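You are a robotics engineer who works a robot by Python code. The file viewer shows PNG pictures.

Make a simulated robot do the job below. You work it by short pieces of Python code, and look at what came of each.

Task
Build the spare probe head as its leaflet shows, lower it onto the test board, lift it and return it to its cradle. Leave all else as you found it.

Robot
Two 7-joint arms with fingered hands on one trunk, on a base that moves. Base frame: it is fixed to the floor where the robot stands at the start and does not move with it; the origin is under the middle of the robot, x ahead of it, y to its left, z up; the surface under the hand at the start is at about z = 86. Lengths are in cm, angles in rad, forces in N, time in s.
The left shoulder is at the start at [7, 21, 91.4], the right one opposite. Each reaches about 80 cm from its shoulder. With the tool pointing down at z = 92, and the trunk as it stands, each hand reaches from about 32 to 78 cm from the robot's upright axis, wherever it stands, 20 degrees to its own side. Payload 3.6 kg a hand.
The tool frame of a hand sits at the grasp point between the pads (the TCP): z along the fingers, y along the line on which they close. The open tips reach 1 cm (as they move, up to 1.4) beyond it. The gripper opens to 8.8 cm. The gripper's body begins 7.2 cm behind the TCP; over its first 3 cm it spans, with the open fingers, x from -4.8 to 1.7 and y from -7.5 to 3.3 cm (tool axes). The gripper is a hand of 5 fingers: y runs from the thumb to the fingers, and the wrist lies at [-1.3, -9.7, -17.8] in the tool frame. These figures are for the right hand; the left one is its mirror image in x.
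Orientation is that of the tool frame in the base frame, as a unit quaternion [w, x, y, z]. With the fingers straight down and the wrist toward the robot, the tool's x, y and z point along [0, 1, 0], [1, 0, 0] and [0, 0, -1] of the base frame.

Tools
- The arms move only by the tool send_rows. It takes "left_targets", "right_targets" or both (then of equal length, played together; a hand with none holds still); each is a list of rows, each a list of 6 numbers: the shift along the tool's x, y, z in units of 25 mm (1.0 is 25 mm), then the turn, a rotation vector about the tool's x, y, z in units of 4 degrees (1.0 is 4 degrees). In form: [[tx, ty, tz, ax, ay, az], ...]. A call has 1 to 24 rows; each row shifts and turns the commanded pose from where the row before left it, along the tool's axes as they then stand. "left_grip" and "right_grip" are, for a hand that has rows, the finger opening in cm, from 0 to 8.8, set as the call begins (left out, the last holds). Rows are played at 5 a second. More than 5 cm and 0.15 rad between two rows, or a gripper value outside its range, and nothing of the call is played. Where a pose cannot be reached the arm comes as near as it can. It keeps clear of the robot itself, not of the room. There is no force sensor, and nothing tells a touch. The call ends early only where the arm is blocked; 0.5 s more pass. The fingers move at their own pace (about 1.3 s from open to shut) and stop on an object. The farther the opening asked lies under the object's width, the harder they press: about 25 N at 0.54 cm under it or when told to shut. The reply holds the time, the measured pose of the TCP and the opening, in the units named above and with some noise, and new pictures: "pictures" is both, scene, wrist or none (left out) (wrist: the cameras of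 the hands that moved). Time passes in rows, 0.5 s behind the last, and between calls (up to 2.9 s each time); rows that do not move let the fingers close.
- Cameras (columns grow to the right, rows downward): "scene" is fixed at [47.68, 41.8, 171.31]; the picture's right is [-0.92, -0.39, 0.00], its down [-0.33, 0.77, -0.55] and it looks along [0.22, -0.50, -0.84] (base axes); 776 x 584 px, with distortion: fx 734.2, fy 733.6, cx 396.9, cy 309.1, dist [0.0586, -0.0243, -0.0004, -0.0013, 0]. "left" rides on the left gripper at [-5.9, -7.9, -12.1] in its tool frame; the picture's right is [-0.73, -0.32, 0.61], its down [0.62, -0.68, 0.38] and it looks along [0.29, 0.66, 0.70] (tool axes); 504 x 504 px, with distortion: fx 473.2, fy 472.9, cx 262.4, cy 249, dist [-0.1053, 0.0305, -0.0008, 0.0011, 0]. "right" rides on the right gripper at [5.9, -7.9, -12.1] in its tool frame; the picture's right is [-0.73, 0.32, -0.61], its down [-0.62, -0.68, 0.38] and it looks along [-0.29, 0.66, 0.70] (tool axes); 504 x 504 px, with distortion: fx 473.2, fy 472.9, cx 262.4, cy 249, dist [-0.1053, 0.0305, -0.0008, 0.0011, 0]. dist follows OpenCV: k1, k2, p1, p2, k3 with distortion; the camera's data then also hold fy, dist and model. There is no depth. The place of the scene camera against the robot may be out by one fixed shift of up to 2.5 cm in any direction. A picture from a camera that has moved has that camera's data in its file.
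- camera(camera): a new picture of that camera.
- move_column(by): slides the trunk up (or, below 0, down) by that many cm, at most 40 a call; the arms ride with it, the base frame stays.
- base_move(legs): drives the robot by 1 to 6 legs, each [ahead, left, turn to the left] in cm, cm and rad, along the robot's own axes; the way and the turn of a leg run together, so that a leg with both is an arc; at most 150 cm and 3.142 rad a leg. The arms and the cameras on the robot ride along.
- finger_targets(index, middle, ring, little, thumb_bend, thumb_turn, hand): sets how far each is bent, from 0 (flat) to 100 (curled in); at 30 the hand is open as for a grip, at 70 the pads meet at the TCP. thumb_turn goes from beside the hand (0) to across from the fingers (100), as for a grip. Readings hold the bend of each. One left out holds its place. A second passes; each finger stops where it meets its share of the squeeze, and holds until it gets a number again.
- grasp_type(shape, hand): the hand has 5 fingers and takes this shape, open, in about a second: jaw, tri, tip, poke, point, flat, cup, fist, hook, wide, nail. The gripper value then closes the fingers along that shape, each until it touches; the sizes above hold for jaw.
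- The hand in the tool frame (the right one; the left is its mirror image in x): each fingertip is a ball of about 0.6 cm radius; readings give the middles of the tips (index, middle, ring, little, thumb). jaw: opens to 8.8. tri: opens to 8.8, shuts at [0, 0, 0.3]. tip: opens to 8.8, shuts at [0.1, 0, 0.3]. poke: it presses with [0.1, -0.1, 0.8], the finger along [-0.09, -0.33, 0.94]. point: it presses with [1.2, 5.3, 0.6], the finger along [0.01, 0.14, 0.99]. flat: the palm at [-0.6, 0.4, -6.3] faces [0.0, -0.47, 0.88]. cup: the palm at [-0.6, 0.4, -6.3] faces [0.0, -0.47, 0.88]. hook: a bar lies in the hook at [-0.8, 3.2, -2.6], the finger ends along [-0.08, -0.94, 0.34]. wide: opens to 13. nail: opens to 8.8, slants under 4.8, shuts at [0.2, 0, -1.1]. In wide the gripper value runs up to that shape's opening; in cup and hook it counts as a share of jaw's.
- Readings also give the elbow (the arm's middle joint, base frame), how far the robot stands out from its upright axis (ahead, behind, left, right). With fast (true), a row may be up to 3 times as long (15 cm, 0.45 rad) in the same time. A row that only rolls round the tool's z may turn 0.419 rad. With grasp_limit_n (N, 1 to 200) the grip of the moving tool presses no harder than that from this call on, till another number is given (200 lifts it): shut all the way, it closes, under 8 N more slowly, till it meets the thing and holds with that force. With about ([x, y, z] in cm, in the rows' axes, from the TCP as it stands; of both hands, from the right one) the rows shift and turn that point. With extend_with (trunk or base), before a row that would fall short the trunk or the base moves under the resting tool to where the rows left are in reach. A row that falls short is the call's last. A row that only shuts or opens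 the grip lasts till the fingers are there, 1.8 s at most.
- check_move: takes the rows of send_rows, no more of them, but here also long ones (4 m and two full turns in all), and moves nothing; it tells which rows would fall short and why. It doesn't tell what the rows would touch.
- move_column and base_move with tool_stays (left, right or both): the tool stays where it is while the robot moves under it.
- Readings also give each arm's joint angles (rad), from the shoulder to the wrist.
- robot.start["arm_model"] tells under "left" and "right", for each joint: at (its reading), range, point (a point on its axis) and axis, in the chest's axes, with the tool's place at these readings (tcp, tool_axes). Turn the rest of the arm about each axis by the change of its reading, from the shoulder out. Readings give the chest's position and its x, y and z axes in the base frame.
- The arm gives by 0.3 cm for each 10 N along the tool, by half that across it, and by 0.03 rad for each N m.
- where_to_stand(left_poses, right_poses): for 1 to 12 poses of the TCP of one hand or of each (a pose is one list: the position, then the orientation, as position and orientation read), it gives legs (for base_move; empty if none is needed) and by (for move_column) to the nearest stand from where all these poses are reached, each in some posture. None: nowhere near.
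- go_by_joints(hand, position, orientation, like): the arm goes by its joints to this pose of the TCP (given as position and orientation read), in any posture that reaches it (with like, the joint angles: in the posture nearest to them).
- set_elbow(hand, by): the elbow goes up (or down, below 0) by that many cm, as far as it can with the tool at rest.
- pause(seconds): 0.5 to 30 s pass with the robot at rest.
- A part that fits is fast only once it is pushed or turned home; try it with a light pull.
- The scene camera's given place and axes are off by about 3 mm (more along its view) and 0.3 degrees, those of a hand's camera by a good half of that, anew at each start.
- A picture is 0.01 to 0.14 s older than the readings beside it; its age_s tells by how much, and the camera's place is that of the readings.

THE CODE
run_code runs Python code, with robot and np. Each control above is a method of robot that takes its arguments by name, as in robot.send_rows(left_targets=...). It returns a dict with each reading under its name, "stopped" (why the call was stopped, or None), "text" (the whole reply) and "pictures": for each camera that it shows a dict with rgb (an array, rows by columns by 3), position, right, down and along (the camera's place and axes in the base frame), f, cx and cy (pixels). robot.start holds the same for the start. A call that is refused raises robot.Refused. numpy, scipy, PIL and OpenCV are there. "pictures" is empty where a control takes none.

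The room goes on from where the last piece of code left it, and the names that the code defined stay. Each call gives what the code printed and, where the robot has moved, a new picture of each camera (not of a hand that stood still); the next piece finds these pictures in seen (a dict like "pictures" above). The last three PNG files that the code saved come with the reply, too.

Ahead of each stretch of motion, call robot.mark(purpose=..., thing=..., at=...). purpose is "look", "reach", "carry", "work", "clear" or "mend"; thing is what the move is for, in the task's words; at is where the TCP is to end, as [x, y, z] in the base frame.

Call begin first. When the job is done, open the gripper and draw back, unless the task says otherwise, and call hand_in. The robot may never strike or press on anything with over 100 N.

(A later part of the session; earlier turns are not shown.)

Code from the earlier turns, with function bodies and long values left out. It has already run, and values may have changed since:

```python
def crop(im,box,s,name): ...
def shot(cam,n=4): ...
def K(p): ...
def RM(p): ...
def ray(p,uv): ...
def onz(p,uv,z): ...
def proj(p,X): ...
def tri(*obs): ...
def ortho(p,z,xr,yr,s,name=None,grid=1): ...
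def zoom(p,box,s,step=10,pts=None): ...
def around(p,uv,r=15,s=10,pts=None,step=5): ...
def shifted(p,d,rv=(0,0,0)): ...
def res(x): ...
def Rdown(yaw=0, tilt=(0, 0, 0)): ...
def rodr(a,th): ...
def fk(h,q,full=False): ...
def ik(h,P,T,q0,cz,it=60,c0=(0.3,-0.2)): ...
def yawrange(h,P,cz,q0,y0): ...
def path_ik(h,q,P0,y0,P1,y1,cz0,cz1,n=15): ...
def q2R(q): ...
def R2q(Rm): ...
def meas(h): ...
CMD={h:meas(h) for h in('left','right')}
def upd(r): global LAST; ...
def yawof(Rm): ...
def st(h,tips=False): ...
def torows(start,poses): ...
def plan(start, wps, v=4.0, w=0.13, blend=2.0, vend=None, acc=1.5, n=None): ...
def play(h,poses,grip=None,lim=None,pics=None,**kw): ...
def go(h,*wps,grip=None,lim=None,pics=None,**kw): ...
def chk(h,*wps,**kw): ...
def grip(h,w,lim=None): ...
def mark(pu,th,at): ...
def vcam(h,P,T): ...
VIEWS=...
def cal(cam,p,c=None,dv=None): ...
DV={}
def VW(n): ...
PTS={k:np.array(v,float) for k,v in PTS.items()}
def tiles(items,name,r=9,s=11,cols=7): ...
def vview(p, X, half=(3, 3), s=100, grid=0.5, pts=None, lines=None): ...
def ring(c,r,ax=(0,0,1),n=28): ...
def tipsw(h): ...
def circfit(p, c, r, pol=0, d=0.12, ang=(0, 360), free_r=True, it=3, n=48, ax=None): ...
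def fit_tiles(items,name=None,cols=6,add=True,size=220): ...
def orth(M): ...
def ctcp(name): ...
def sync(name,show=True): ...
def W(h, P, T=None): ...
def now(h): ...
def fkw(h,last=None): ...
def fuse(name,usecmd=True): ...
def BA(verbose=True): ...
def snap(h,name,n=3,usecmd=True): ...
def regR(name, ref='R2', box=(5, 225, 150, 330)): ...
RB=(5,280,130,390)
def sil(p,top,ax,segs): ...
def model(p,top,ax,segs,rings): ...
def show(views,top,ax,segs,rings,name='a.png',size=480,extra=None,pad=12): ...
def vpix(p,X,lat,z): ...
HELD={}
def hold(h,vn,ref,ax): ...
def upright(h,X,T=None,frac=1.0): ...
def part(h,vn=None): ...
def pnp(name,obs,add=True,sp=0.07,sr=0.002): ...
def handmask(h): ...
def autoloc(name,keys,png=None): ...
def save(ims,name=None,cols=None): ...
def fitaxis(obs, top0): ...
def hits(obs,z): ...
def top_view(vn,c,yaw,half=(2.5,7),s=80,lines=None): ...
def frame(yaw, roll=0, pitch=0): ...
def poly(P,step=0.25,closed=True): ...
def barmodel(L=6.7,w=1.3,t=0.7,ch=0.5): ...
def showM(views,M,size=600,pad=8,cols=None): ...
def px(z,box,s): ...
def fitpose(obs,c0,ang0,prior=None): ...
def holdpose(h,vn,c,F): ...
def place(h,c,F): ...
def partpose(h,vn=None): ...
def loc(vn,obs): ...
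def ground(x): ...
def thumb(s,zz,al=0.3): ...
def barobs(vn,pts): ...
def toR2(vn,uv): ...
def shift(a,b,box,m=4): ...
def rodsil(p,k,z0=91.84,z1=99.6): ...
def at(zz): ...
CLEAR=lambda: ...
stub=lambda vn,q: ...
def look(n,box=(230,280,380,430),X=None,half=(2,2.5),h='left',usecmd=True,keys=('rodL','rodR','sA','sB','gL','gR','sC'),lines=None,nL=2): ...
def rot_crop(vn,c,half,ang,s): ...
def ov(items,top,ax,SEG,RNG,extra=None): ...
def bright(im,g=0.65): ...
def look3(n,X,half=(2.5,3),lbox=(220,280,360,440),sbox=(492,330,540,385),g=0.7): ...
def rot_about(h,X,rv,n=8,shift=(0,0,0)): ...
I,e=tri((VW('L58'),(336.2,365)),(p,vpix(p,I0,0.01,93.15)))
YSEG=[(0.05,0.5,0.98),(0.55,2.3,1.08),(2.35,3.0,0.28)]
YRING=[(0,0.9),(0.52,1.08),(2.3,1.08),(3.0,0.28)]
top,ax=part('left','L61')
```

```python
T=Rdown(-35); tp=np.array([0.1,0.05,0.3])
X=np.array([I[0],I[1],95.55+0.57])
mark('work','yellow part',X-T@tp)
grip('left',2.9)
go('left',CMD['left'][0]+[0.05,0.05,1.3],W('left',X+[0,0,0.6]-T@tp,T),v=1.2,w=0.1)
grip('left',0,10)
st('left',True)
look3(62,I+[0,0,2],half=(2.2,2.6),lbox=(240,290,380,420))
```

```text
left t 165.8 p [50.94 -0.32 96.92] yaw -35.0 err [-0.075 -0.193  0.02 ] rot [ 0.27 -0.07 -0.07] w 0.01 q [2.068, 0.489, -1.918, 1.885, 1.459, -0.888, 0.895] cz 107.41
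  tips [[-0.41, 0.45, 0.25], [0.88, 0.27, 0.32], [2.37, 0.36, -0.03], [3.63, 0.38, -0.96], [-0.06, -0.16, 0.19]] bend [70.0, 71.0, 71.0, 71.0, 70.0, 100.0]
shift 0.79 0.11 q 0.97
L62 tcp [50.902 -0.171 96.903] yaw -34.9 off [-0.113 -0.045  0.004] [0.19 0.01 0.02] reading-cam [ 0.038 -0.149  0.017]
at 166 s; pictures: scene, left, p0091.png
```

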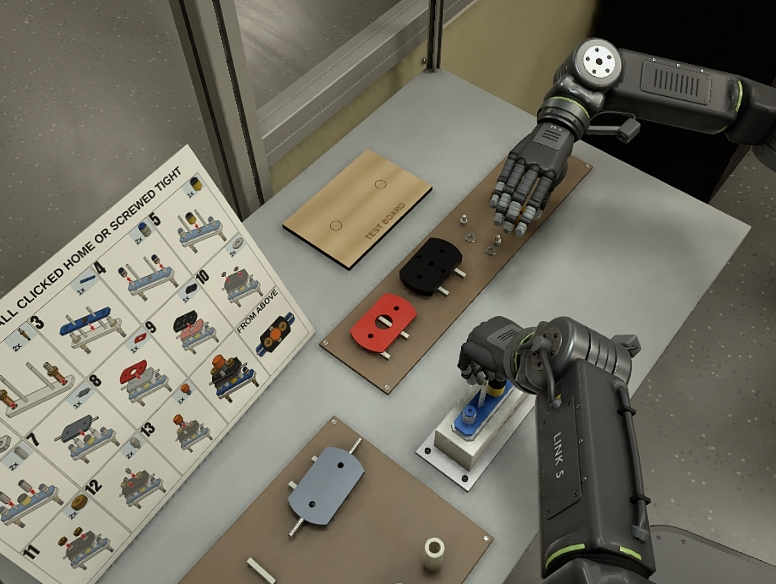

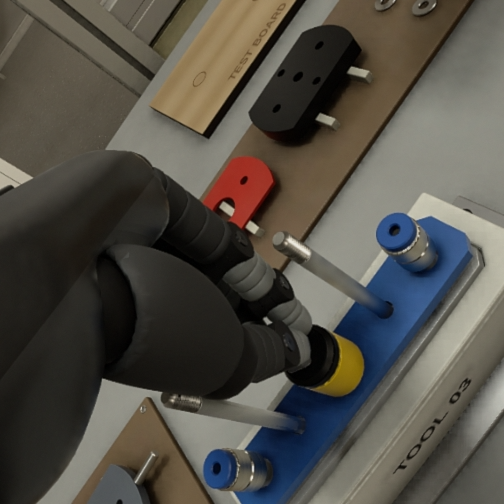

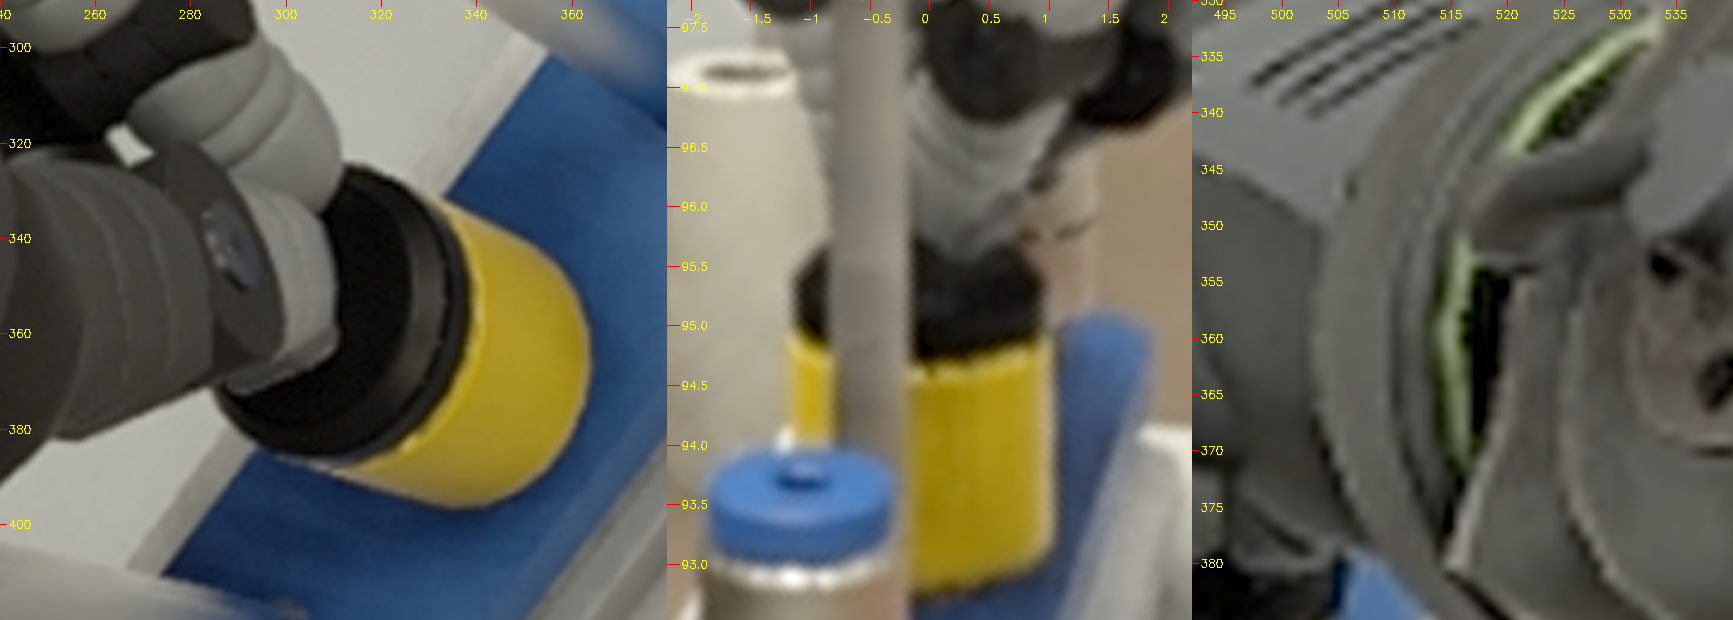

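```python
c0=CMD['left'][0].copy()
go('left',c0+[0.03,0.03,-1.25],v=0.35)
st('left'); snap('right','R63',3); regR('R63',box=RB)
go('left',c0+[0,0,0.1],v=0.7); st('left')
snap('right','R64',4); regR('R64',box=RB); snap('left','L64',2)
save([bright(vview(VW(v),I+[0,0,1.3],(1.6,2.0),170,0.25),0.6) for v in('R62','R63','R64')])
```

```text
left t 167.1 p [50.89 -0.24 96.7 ] yaw -34.8 err [-0.155 -0.143  1.05 ] rot [-0.33 -0.65  0.08] w 0.01 q [2.056, 0.496, -1.922, 1.892, 1.428, -0.876, 0.911] cz 107.38
shift 2.02 0.6 q 0.95
left t 168.2 p [50.75 -0.18 97.17] yaw -34.8 err [-0.265 -0.053  0.17 ] rot [ 0.12 -0.02  0.08] w 0.01 q [2.066, 0.496, -1.908, 1.888, 1.461, -0.899, 0.89] cz 107.23
shift 0.79 0.71 q 0.96
at 168 s; pictures: scene, p0092.png
```

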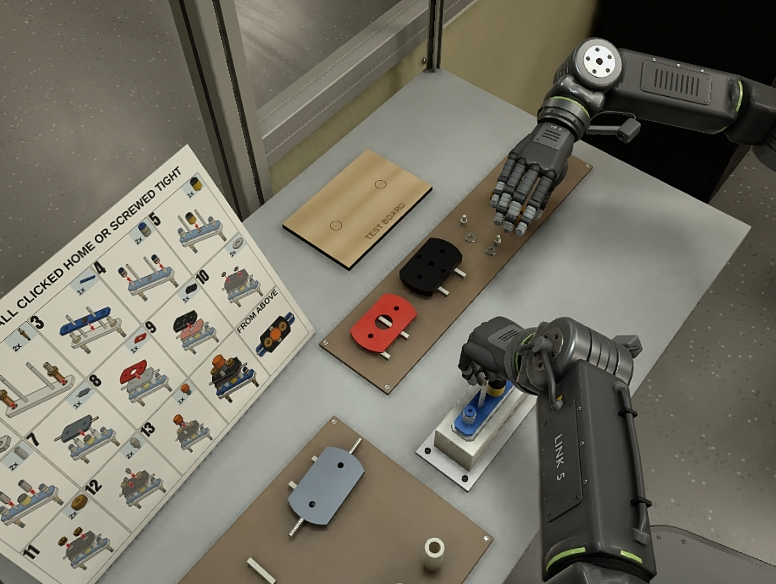

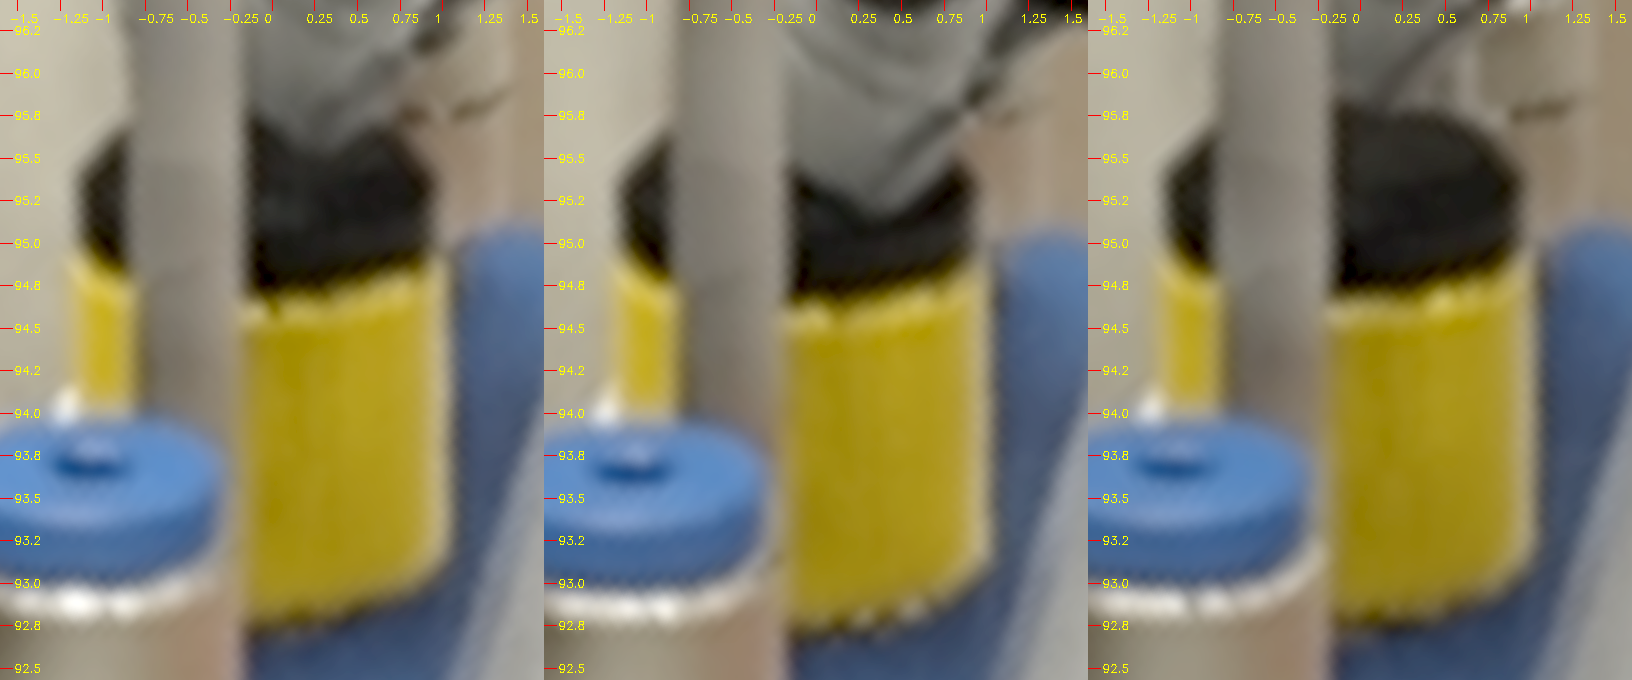

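```python
print(VW('R64')['position'])
ims=[]
for v in ('R57','R58','R60','R64'):
    if v in VIEWS: ims.append(bright(vview(VW(v),I+[0,0,1.3],(1.6,2.0),140,0.25,lines=[ring(I,1.08,n=24),ring(I,0.8,n=16)] if v=='R64' else [ring(I,0.8,n=16)]),0.6))
save(ims)
p=VW('L64'); save([bright(zoom(p,(270,300,400,420),7,pts=proj(p,np.r_[ring(I,1.08),ring(I+[0,0,2.3],0.9)])),0.6)])
for v in ['S','S0','S2']:
    pass
save(zoom(VW('S2'),(170,170,235,260),10))
```

```text
[ 47.304 -32.917 105.895]
at 168 s; pictures: p0093.png, p0094.png, p0095.png
```

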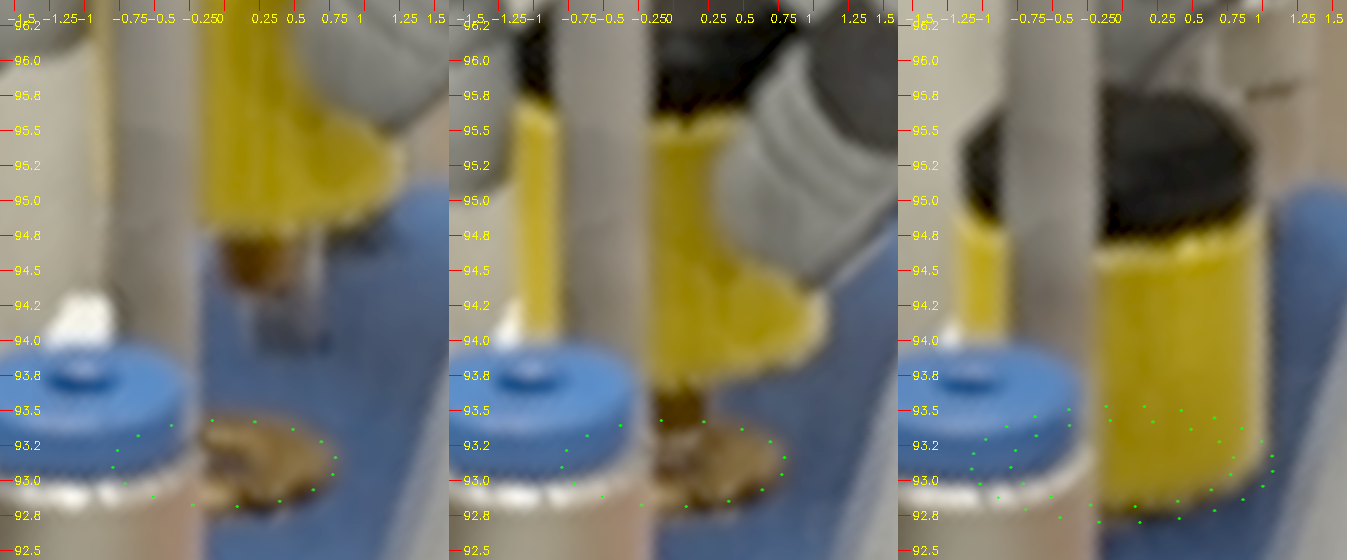

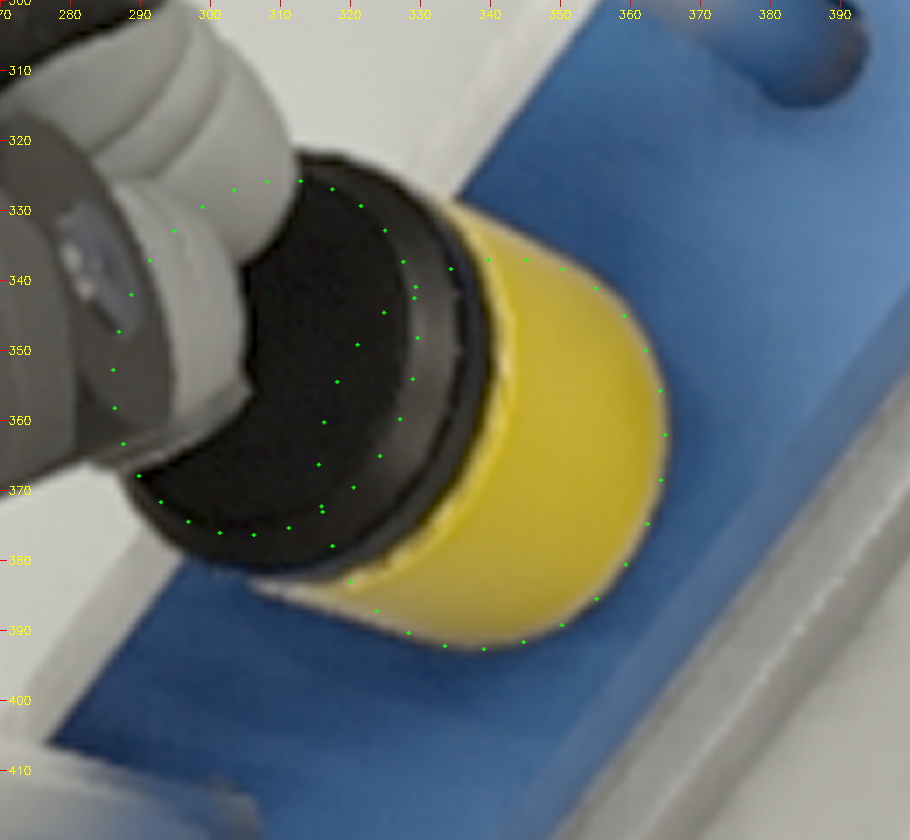

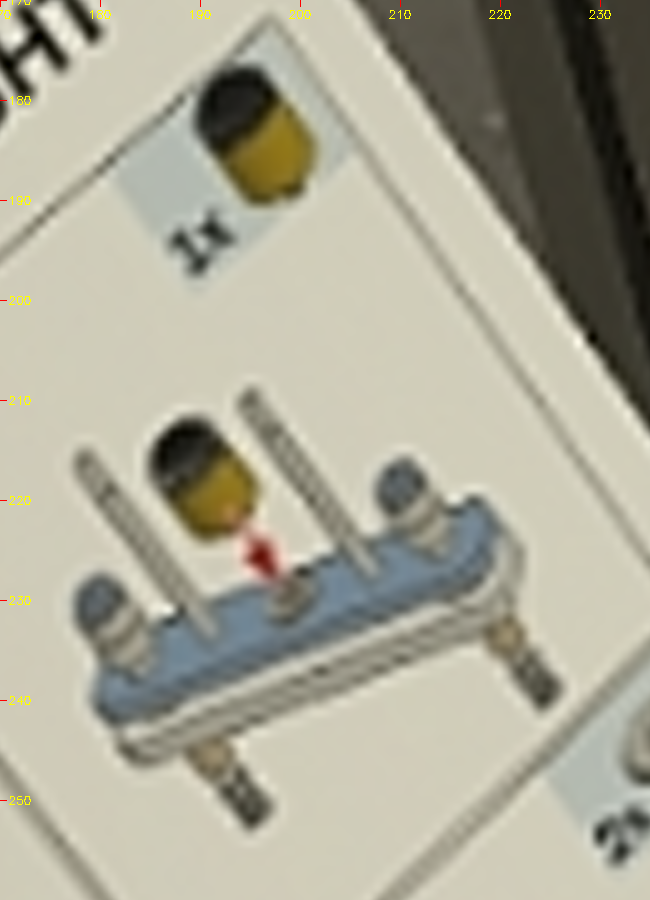

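```python
sync('L64'); T=Rdown(-35); topY=I+[0,0,2.32]
tgt=topY-T@np.array([0.25,0.08,-0.55])
mark('work','yellow part',tgt+[0,0,0.4])
grip('left',2.9)
go('left',W('left',tgt,T),v=1.0)
grip('left',1.45,10)
snap('right','R65',3); regR('R65',box=RB); st('left')
c0=CMD['left'][0].copy()
go('left',c0+[0,0,0.45],v=0.25); st('left')
snap('right','R66',3); regR('R66',box=RB); snap('left','L66',2)
save([bright(vview(VW(v),I+[0,0,0.8],(2.2,2.4),130,0.25),0.6) for v in('R64','R65','R66')])
```

```text
L64 tcp [50.821 -0.11  97.091] yaw -34.8 off [-0.195  0.017  0.091] [ 0.1  -0.    0.09] reading-cam [-0.071 -0.07   0.079]
shift 0.79 0.05 q 0.96
left t 171.9 p [50.7  -0.38 94.91] yaw -35.0 err [-0.265 -0.127  0.102] rot [0.05 0.1  0.11] w 1.71 q [2.026, 0.496, -1.927, 1.909, 1.386, -0.871, 0.941] cz 107.24
left t 172.6 p [50.84 -0.26 95.31] yaw -35.0 err [-0.125 -0.007  0.052] rot [0.05 0.1  0.11] w 1.67 q [2.03, 0.496, -1.922, 1.901, 1.4, -0.876, 0.929] cz 107.24
shift 0.75 0.25 q 0.96
at 173 s; pictures: scene, left, p0096.png
```

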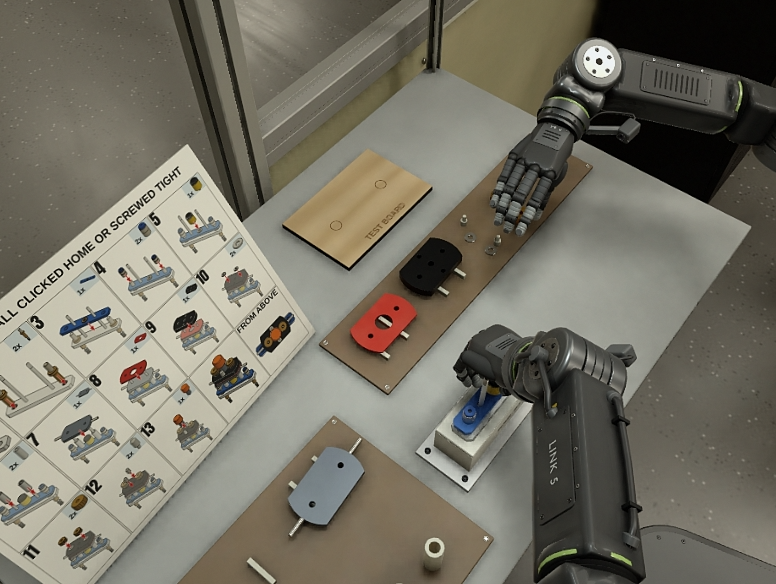

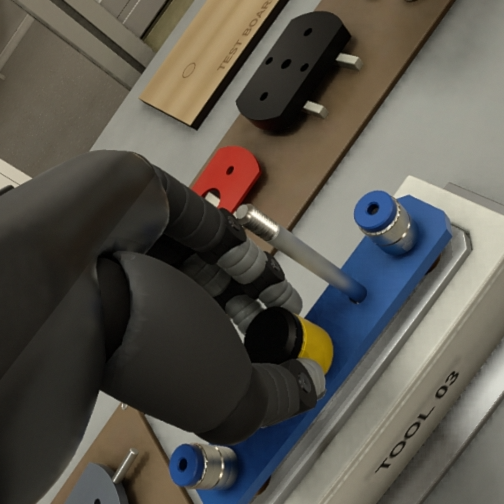

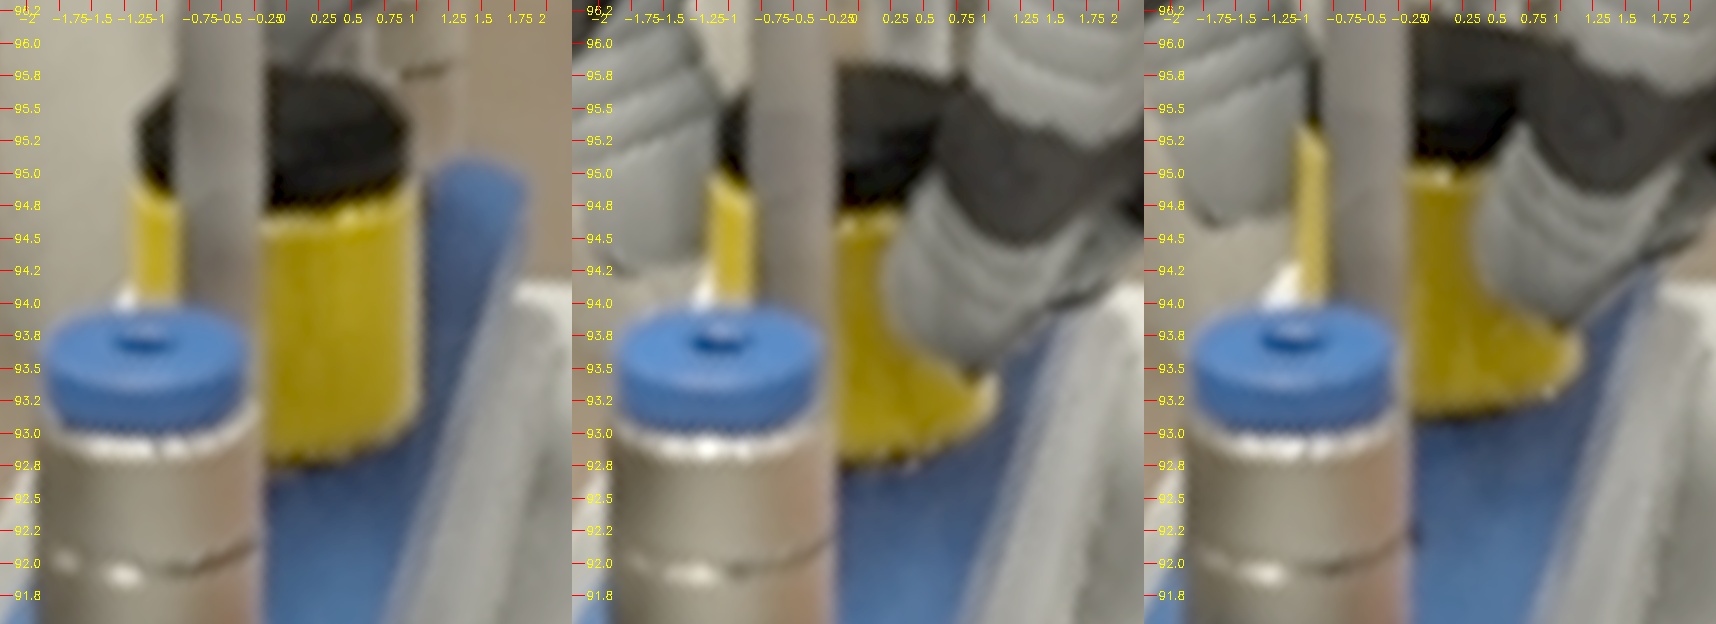

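```python
go('left',c0+[0,0,0.03],v=0.4)
mark('clear','yellow part',(51,0,101.5))
grip('left',2.9)
spB=PTS['spB'].copy(); spA=PTS['spA'].copy()
T=Rdown(-20); hp=np.array([0.15,0.05,-0.15])   # spacer top in the hand
tgt=spB-T@hp
mark('reach','spacer',tgt)
go('left',c0+[0.1,0,6.8],(np.array([57,18,100.5]),Rdown(-26)),W('left',tgt+[0,-0.5,3.5],T),W('left',tgt+[0,0,1.7],T),v=4,blend=2.5)
st('left')
snap('left','L67',3); snap('scene','S67',3); snap('right','R67',3); regR('R67',box=RB); sync('L67')
SSEG=[(0,3.3,0.68)]; SRING=[(0,0.68),(0,0.365),(3.3,0.68)]
show(['L67','S67'],spB,(0,0,1),SSEG,SRING,size=700)
```

```text
left t 179.4 p [62.05 35.48 91.34] yaw -20.1 err [-0.366 -0.18  -0.206] rot [ 0.01 -0.07 -0.02] w 3.05 q [1.852, 1.038, -1.93, 1.375, 1.772, -0.836, -0.065] cz 107.48
shift 0.21 1.01 q 0.98
L67 tcp [62.15  35.584 91.447] yaw -20.1 off [-0.266 -0.076 -0.099] [ 0.04 -0.01 -0.01] reading-cam [-0.1   -0.104 -0.107]
at 179 s; pictures: scene, left, p0097.png
```

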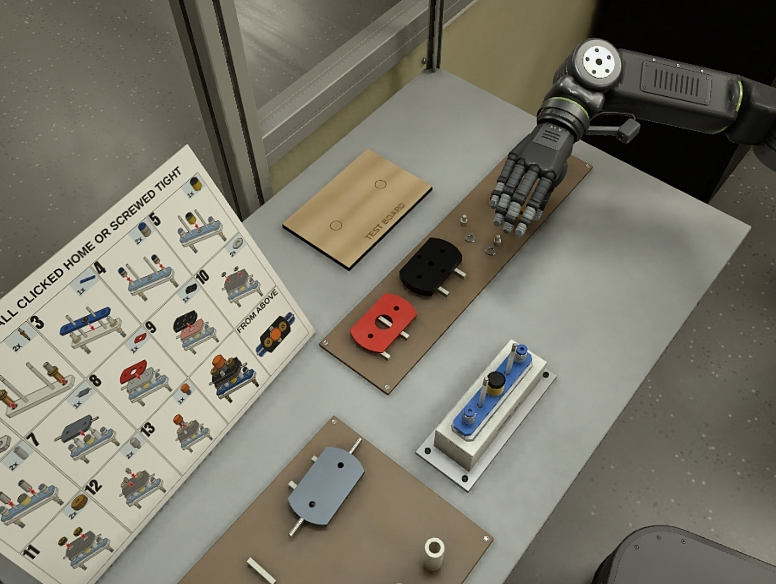

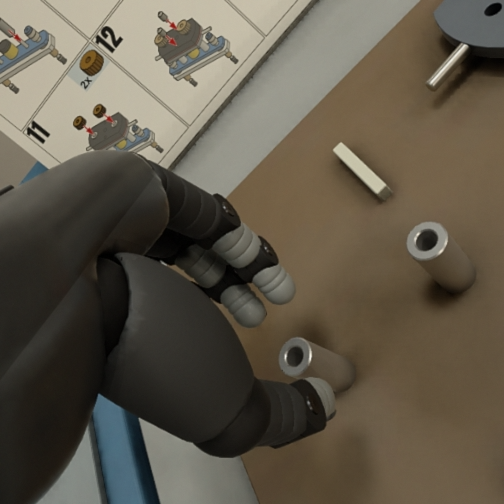

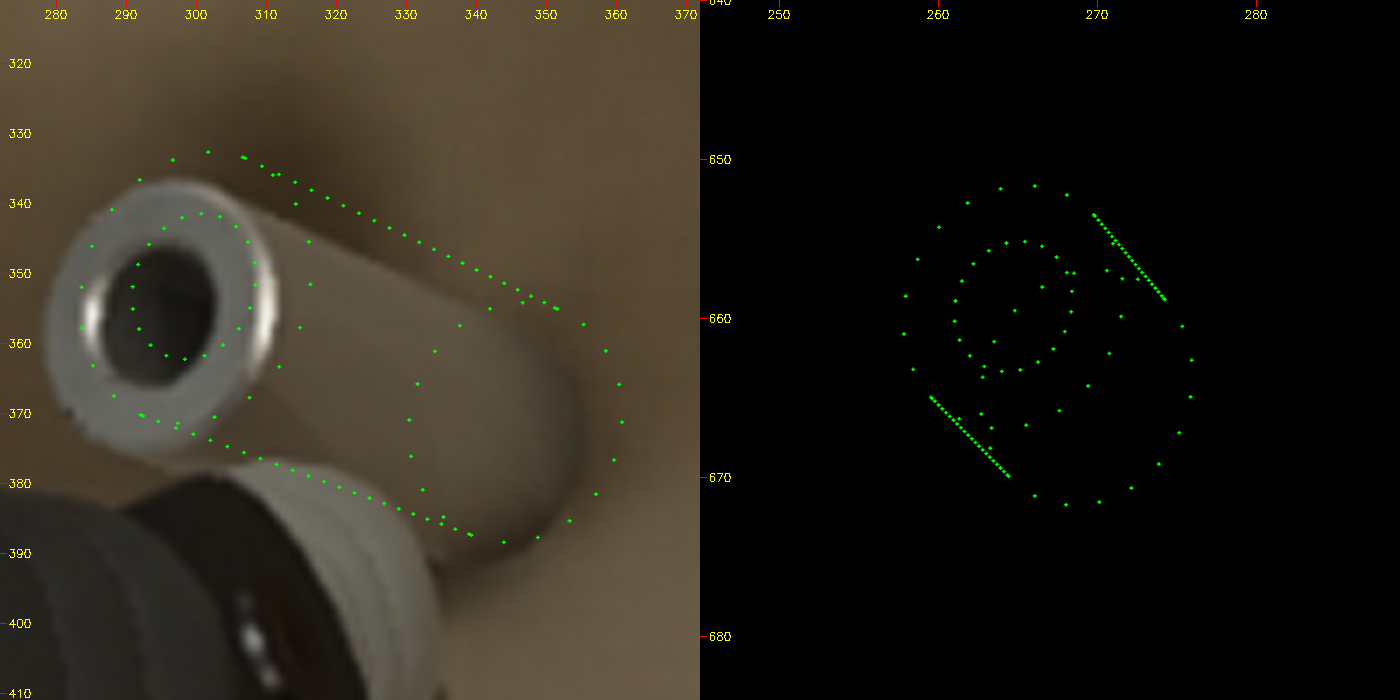

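```python
p=VW('L67')
out={}
for k,uv in (('spB',(294.8,356.3)),('spA',(427,240))):
    c=onz(p,uv,90.0); c,r=circfit(p,c,0.68,d=0.1); c2,r2=circfit(p,c,0.36,d=0.1,pol=1); print(k,c,r,c2,r2,PTS[k]); out[k]=c
ims=[]
for k in out:
    M=model(p,out[k],(0,0,1),SSEG,SRING); uv=proj(p,M); ims.append(around(p,uv.mean(0),50,7,pts=uv,step=10))
save(ims)
```

```text
spB [62.451 36.052 90.   ] 0.6884939578127275 [62.451 36.057 90.   ] 0.3563271975573276 [62.32  35.801 90.087]
spA [60.864 30.314 90.   ] 0.6793843236137757 [60.869 30.31  90.   ] 0.3649740863622069 [60.807 30.271 89.994]
at 179 s; pictures: p0098.png
```

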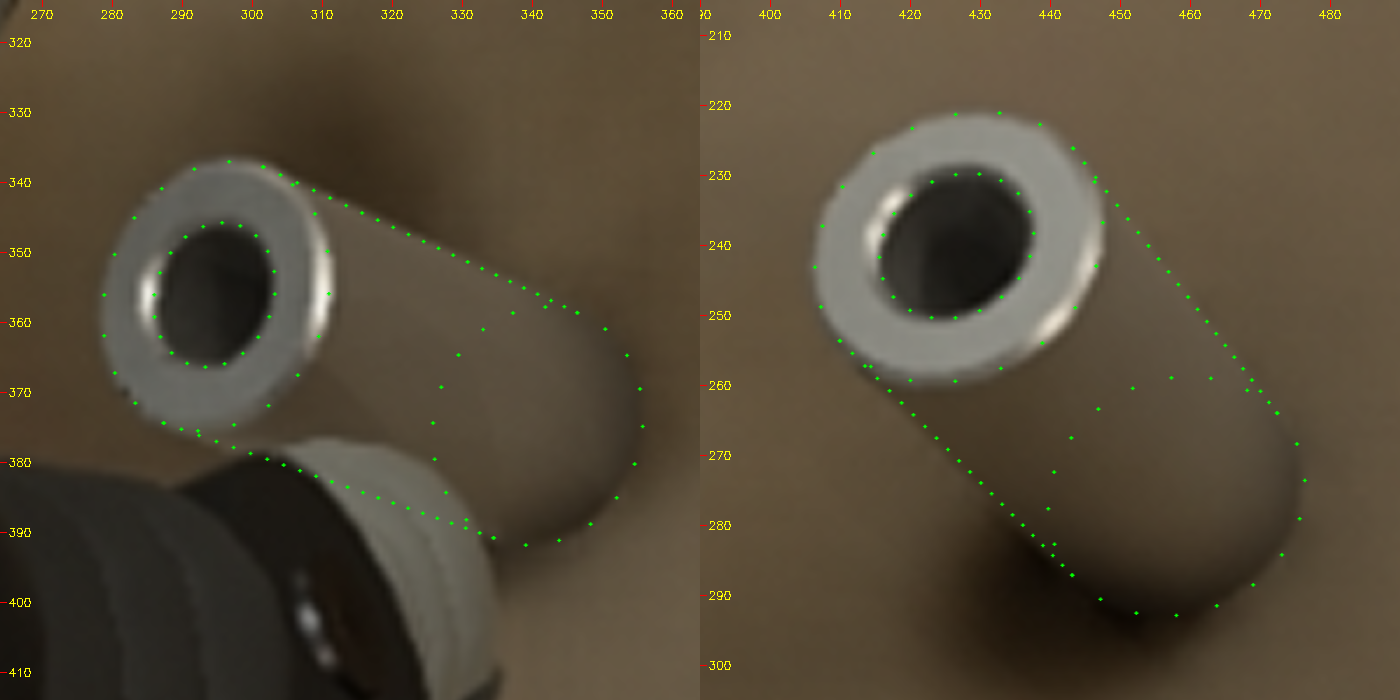

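```python
spB=out['spB']; spA=out['spA']; hp=np.array([0.2,0.08,-0.55]); T=Rdown(-20)
tgt=spB-T@hp; mark('reach','spacer',tgt)
go('left',W('left',tgt+[0,0,1.0],T),W('left',tgt,T),v=1.0,grip=2.4,blend=0.5)
grip('left',0.72,8)
snap('left','L68',2); sync('L68'); st('left',True)
HELD['left']=(hp,np.array([0,0,-1.])); top,ax=part('left','L68')
show(['L68'],top,ax,SSEG,SRING,size=700)
```

```text
L68 tcp [62.392 35.972 89.605] yaw -20.1 off [-0.182  0.004  0.056] [-0.04 -0.01 -0.09] reading-cam [-0.122 -0.002  0.065]
left t 181.8 p [62.27 35.97 89.67] yaw -20.1 err [-0.303  0.002  0.121] rot [-0.05 -0.08 -0.12] w 1.02 q [1.808, 1.033, -1.925, 1.353, 1.775, -0.803, -0.087] cz 107.48
  tips [[-0.47, 1.04, 0.27], [1.0, 1.17, 0.3], [2.28, 0.66, -0.03], [3.59, 0.79, -1.09], [-0.08, -0.75, 0.22]] bend [67.0, 65.0, 69.0, 70.0, 67.0, 100.0]
at 182 s; pictures: scene, left, p0099.png
```

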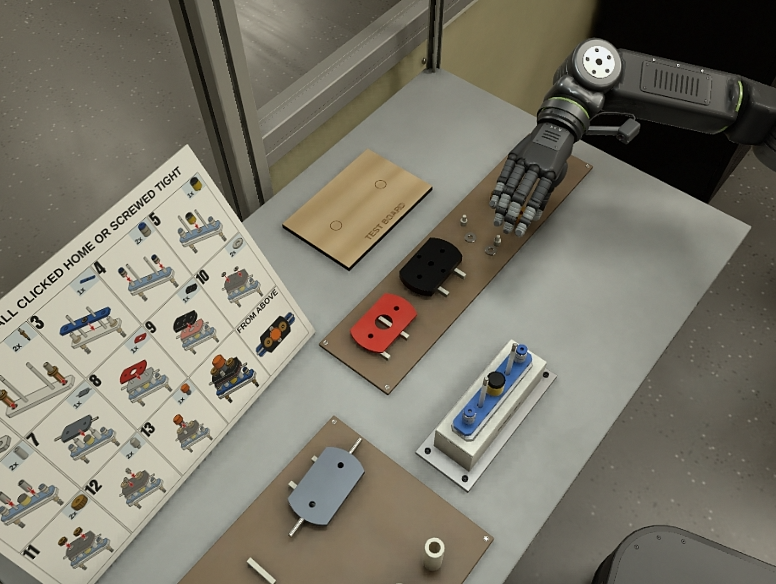

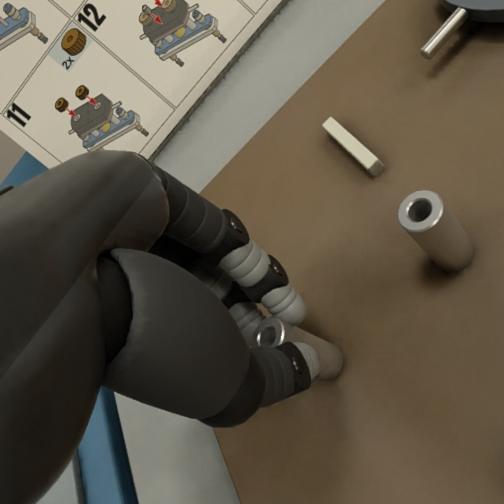

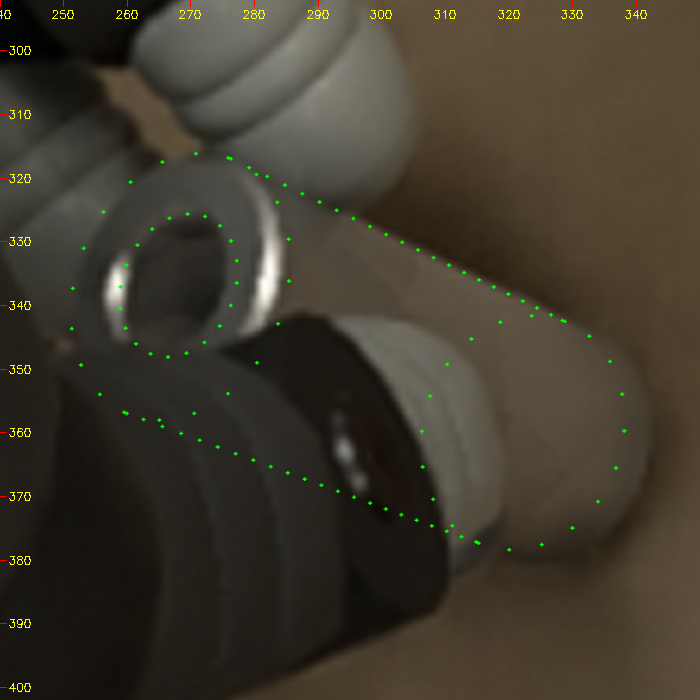

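```python
rodL=PTS['rodL'].copy(); rodR=PTS['rodR'].copy()
T=Rdown(-32); tgt=rodL+[0,0,3.3+0.7]-T@hp
mark('carry','spacer',rodL+[0,0,-3.6])
c=CMD['left'][0]
go('left',c+[0,0,4.5],(np.array([55,14,104.0]),Rdown(-27)),W('left',tgt+[0,0,0.8],T),W('left',tgt,T),v=4,blend=2.5)
st('left')
snap('left','L69',3); snap('scene','S69',3); snap('right','R69',4); regR('R69',box=RB); autoloc('L69',['rodL','rodR']); sync('L69')
top,ax=part('left','L69'); print(top,ax)
RODM=lambda vn: np.r_[ring(rodL,0.3,n=12),ring(rodR,0.3,n=12)]
show(['L69','R69','S69'],top,ax,SSEG,SRING,size=620,extra=RODM(0))
```

```text
left t 185.2 p [ 51.42   2.32 103.24] yaw -31.9 err [-0.238 -0.122  0.1  ] rot [ 0.07 -0.21 -0.03] w 0.85 q [2.161, 0.553, -1.85, 1.84, 1.614, -0.997, 0.785] cz 107.45
shift 0.56 0.33 q 0.96
L69 dv [-0.25  0.04  0.46] [ 0.02 -0.01 -0.05] {'rodL': 3.2, 'rodR': 1.2}
L69 tcp [ 51.201   2.398 103.671] yaw -32.0 off [-0.457 -0.044  0.532] [ 0.13 -0.09 -0.05] reading-cam [ 0.219 -0.078 -0.431]
[ 51.374   2.523 104.222] [-0.001 -0.003  1.   ]
at 185 s; pictures: scene, left, p0100.png
```

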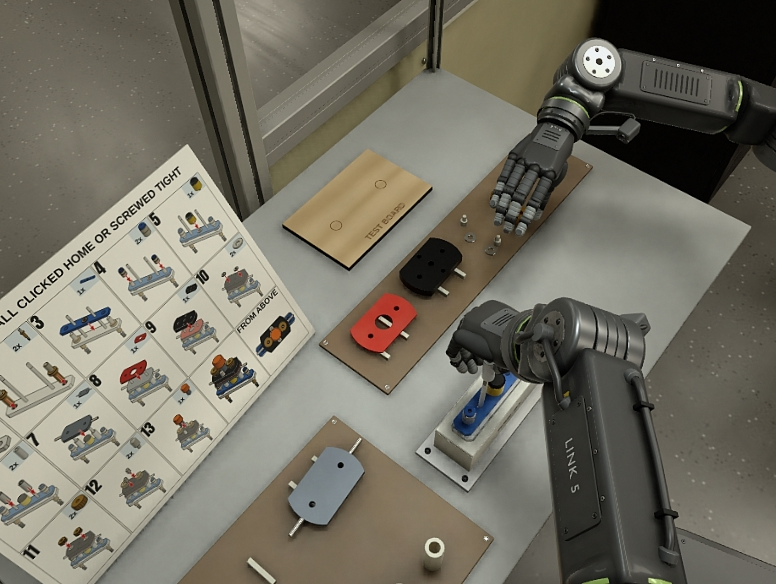

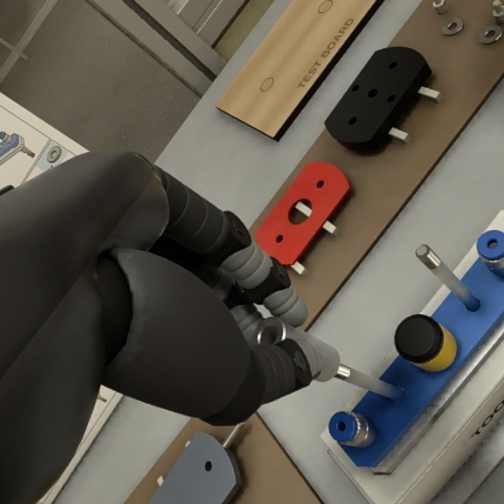

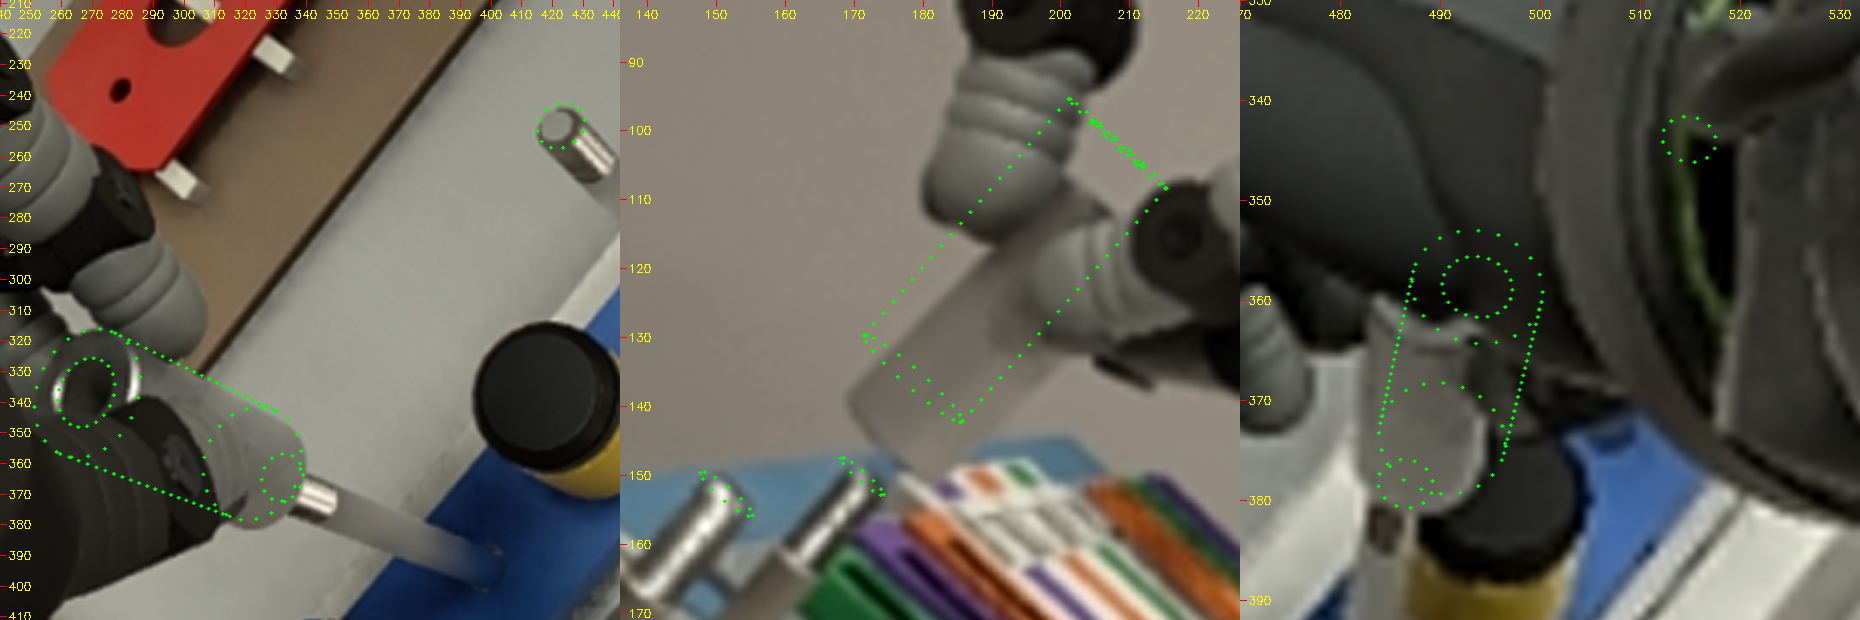

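```python
DV.pop('L69',None); fuse('L69',True); sync('L69'); autoloc('L69',['rodR']); sync('L69')
top,ax=part('left','L69'); print(top,ax)
show(['L69','R69','S69'],top,ax,SSEG,SRING,size=620,extra=RODM(0))
save([bright(vview(VW(v),rodL+[0,0,1.5],(1.8,2.8),120,0.5,lines=[ring(rodL,0.3,n=8)]),0.7) for v in('R69','L69','S69')])
```

```text
L69 tcp [ 51.455   2.356 103.216] yaw -31.9 off [-0.203 -0.086  0.076] [ 0.09 -0.1  -0.02] reading-cam [-0.035 -0.036  0.024]
L69 dv [-0.04 -0.09 -0.  ] [-0.03 -0.05  0.01] {'rodR': 0.1}
L69 tcp [ 51.409   2.256 103.207] yaw -32.0 off [-0.25  -0.187  0.067] [ 0.05 -0.07 -0.05] reading-cam [0.011 0.064 0.033]
[ 51.582   2.382 103.757] [-0.001 -0.002  1.   ]
at 185 s; pictures: p0101.png, p0102.png
```

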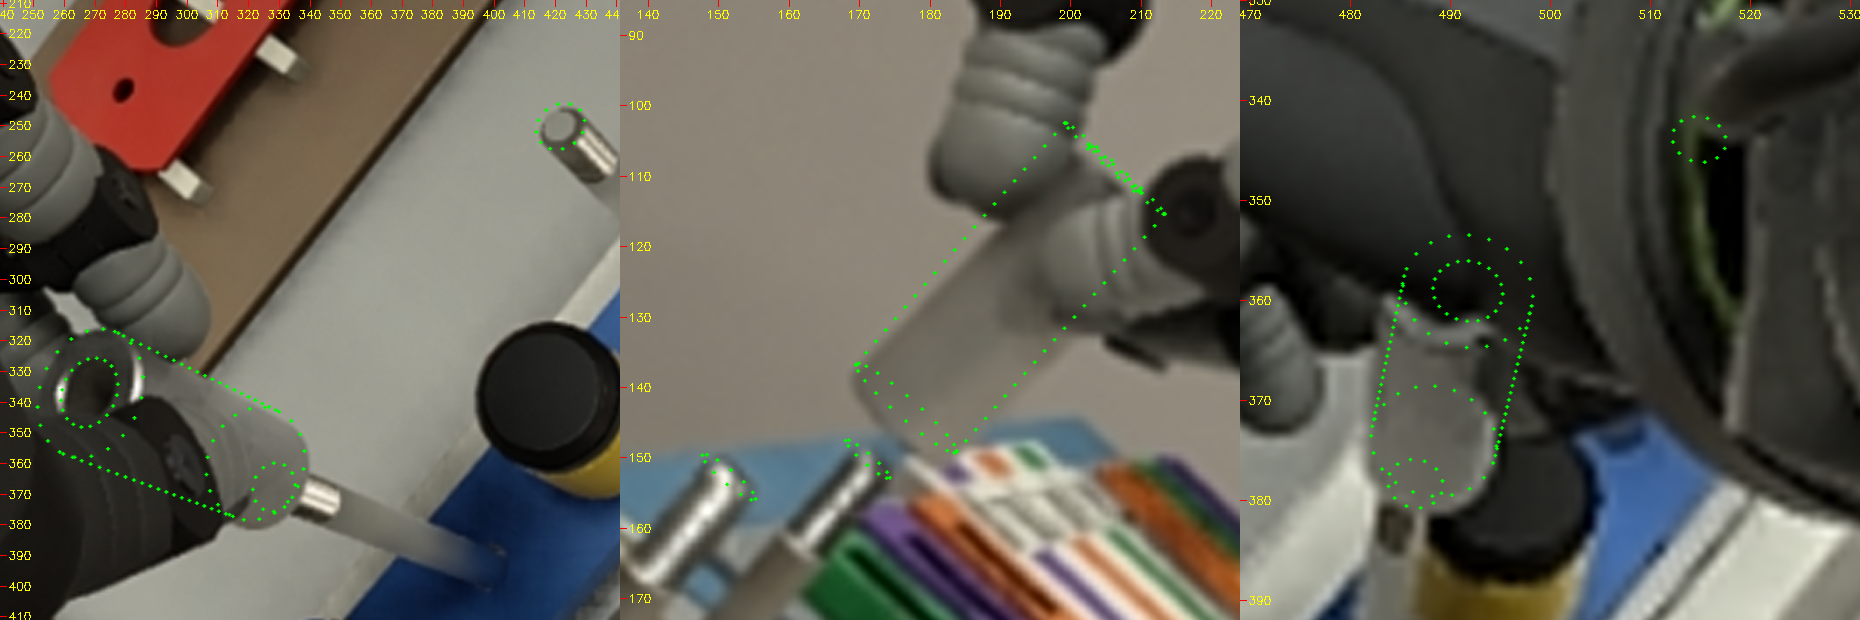

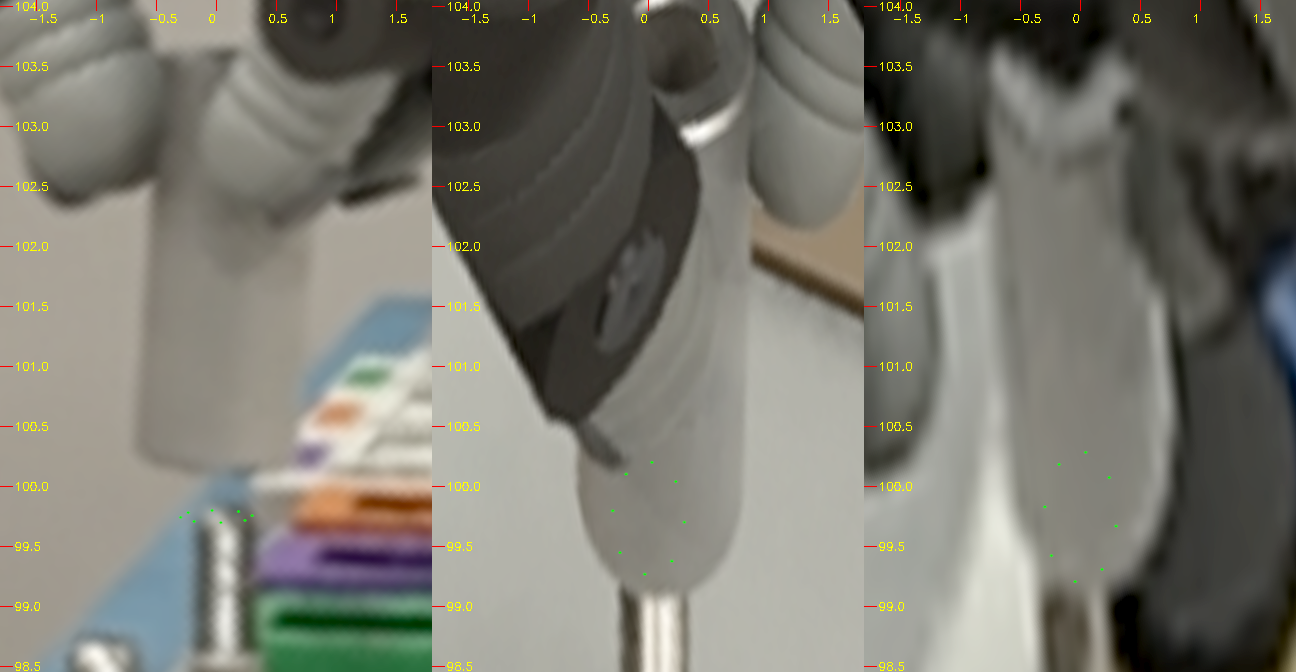

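```python
ax=np.array([0.052,-0.03,1]); ax/=np.linalg.norm(ax); bot=np.r_[rodL[:2]+[-0.09,-0.04],100.32]; top=bot+3.3*ax
hold('left','L69',top,ax)
go('left',upright('left',rodL+[0.0,0,3.3+0.3]),v=0.5,w=0.03)
st('left')
def lookS(n,X,half=(1.8,2.8),s=120,lines=None,g=0.7):
    snap('left',f'L{n}',2); snap('scene',f'S{n}',3); snap('right',f'R{n}',3); regR(f'R{n}',box=RB); sync(f'L{n}')
    save([bright(vview(VW(v+str(n)),X,half,s,0.5,lines=lines),g) for v in 'RLS'])
lookS(70,rodL+[0,0,1.0])
```

```text
held (array([ 0.324,  0.179, -0.407]), array([ 0.004,  0.06 , -0.998]))
left t 186.9 p [ 51.45   2.63 103.09] yaw -32.0 err [-0.149  0.061  0.229] rot [ 0.26  0.08 -0.03] w 0.86 q [2.159, 0.586, -1.861, 1.894, 1.534, -0.951, 0.841] cz 107.45
shift 0.58 0.34 q 0.96
L70 tcp [ 51.447   2.601 102.987] yaw -31.9 off [-0.151  0.032  0.126] [0.16 0.06 0.02] reading-cam [0.003 0.029 0.103]
at 187 s; pictures: scene, left, p0103.png
```

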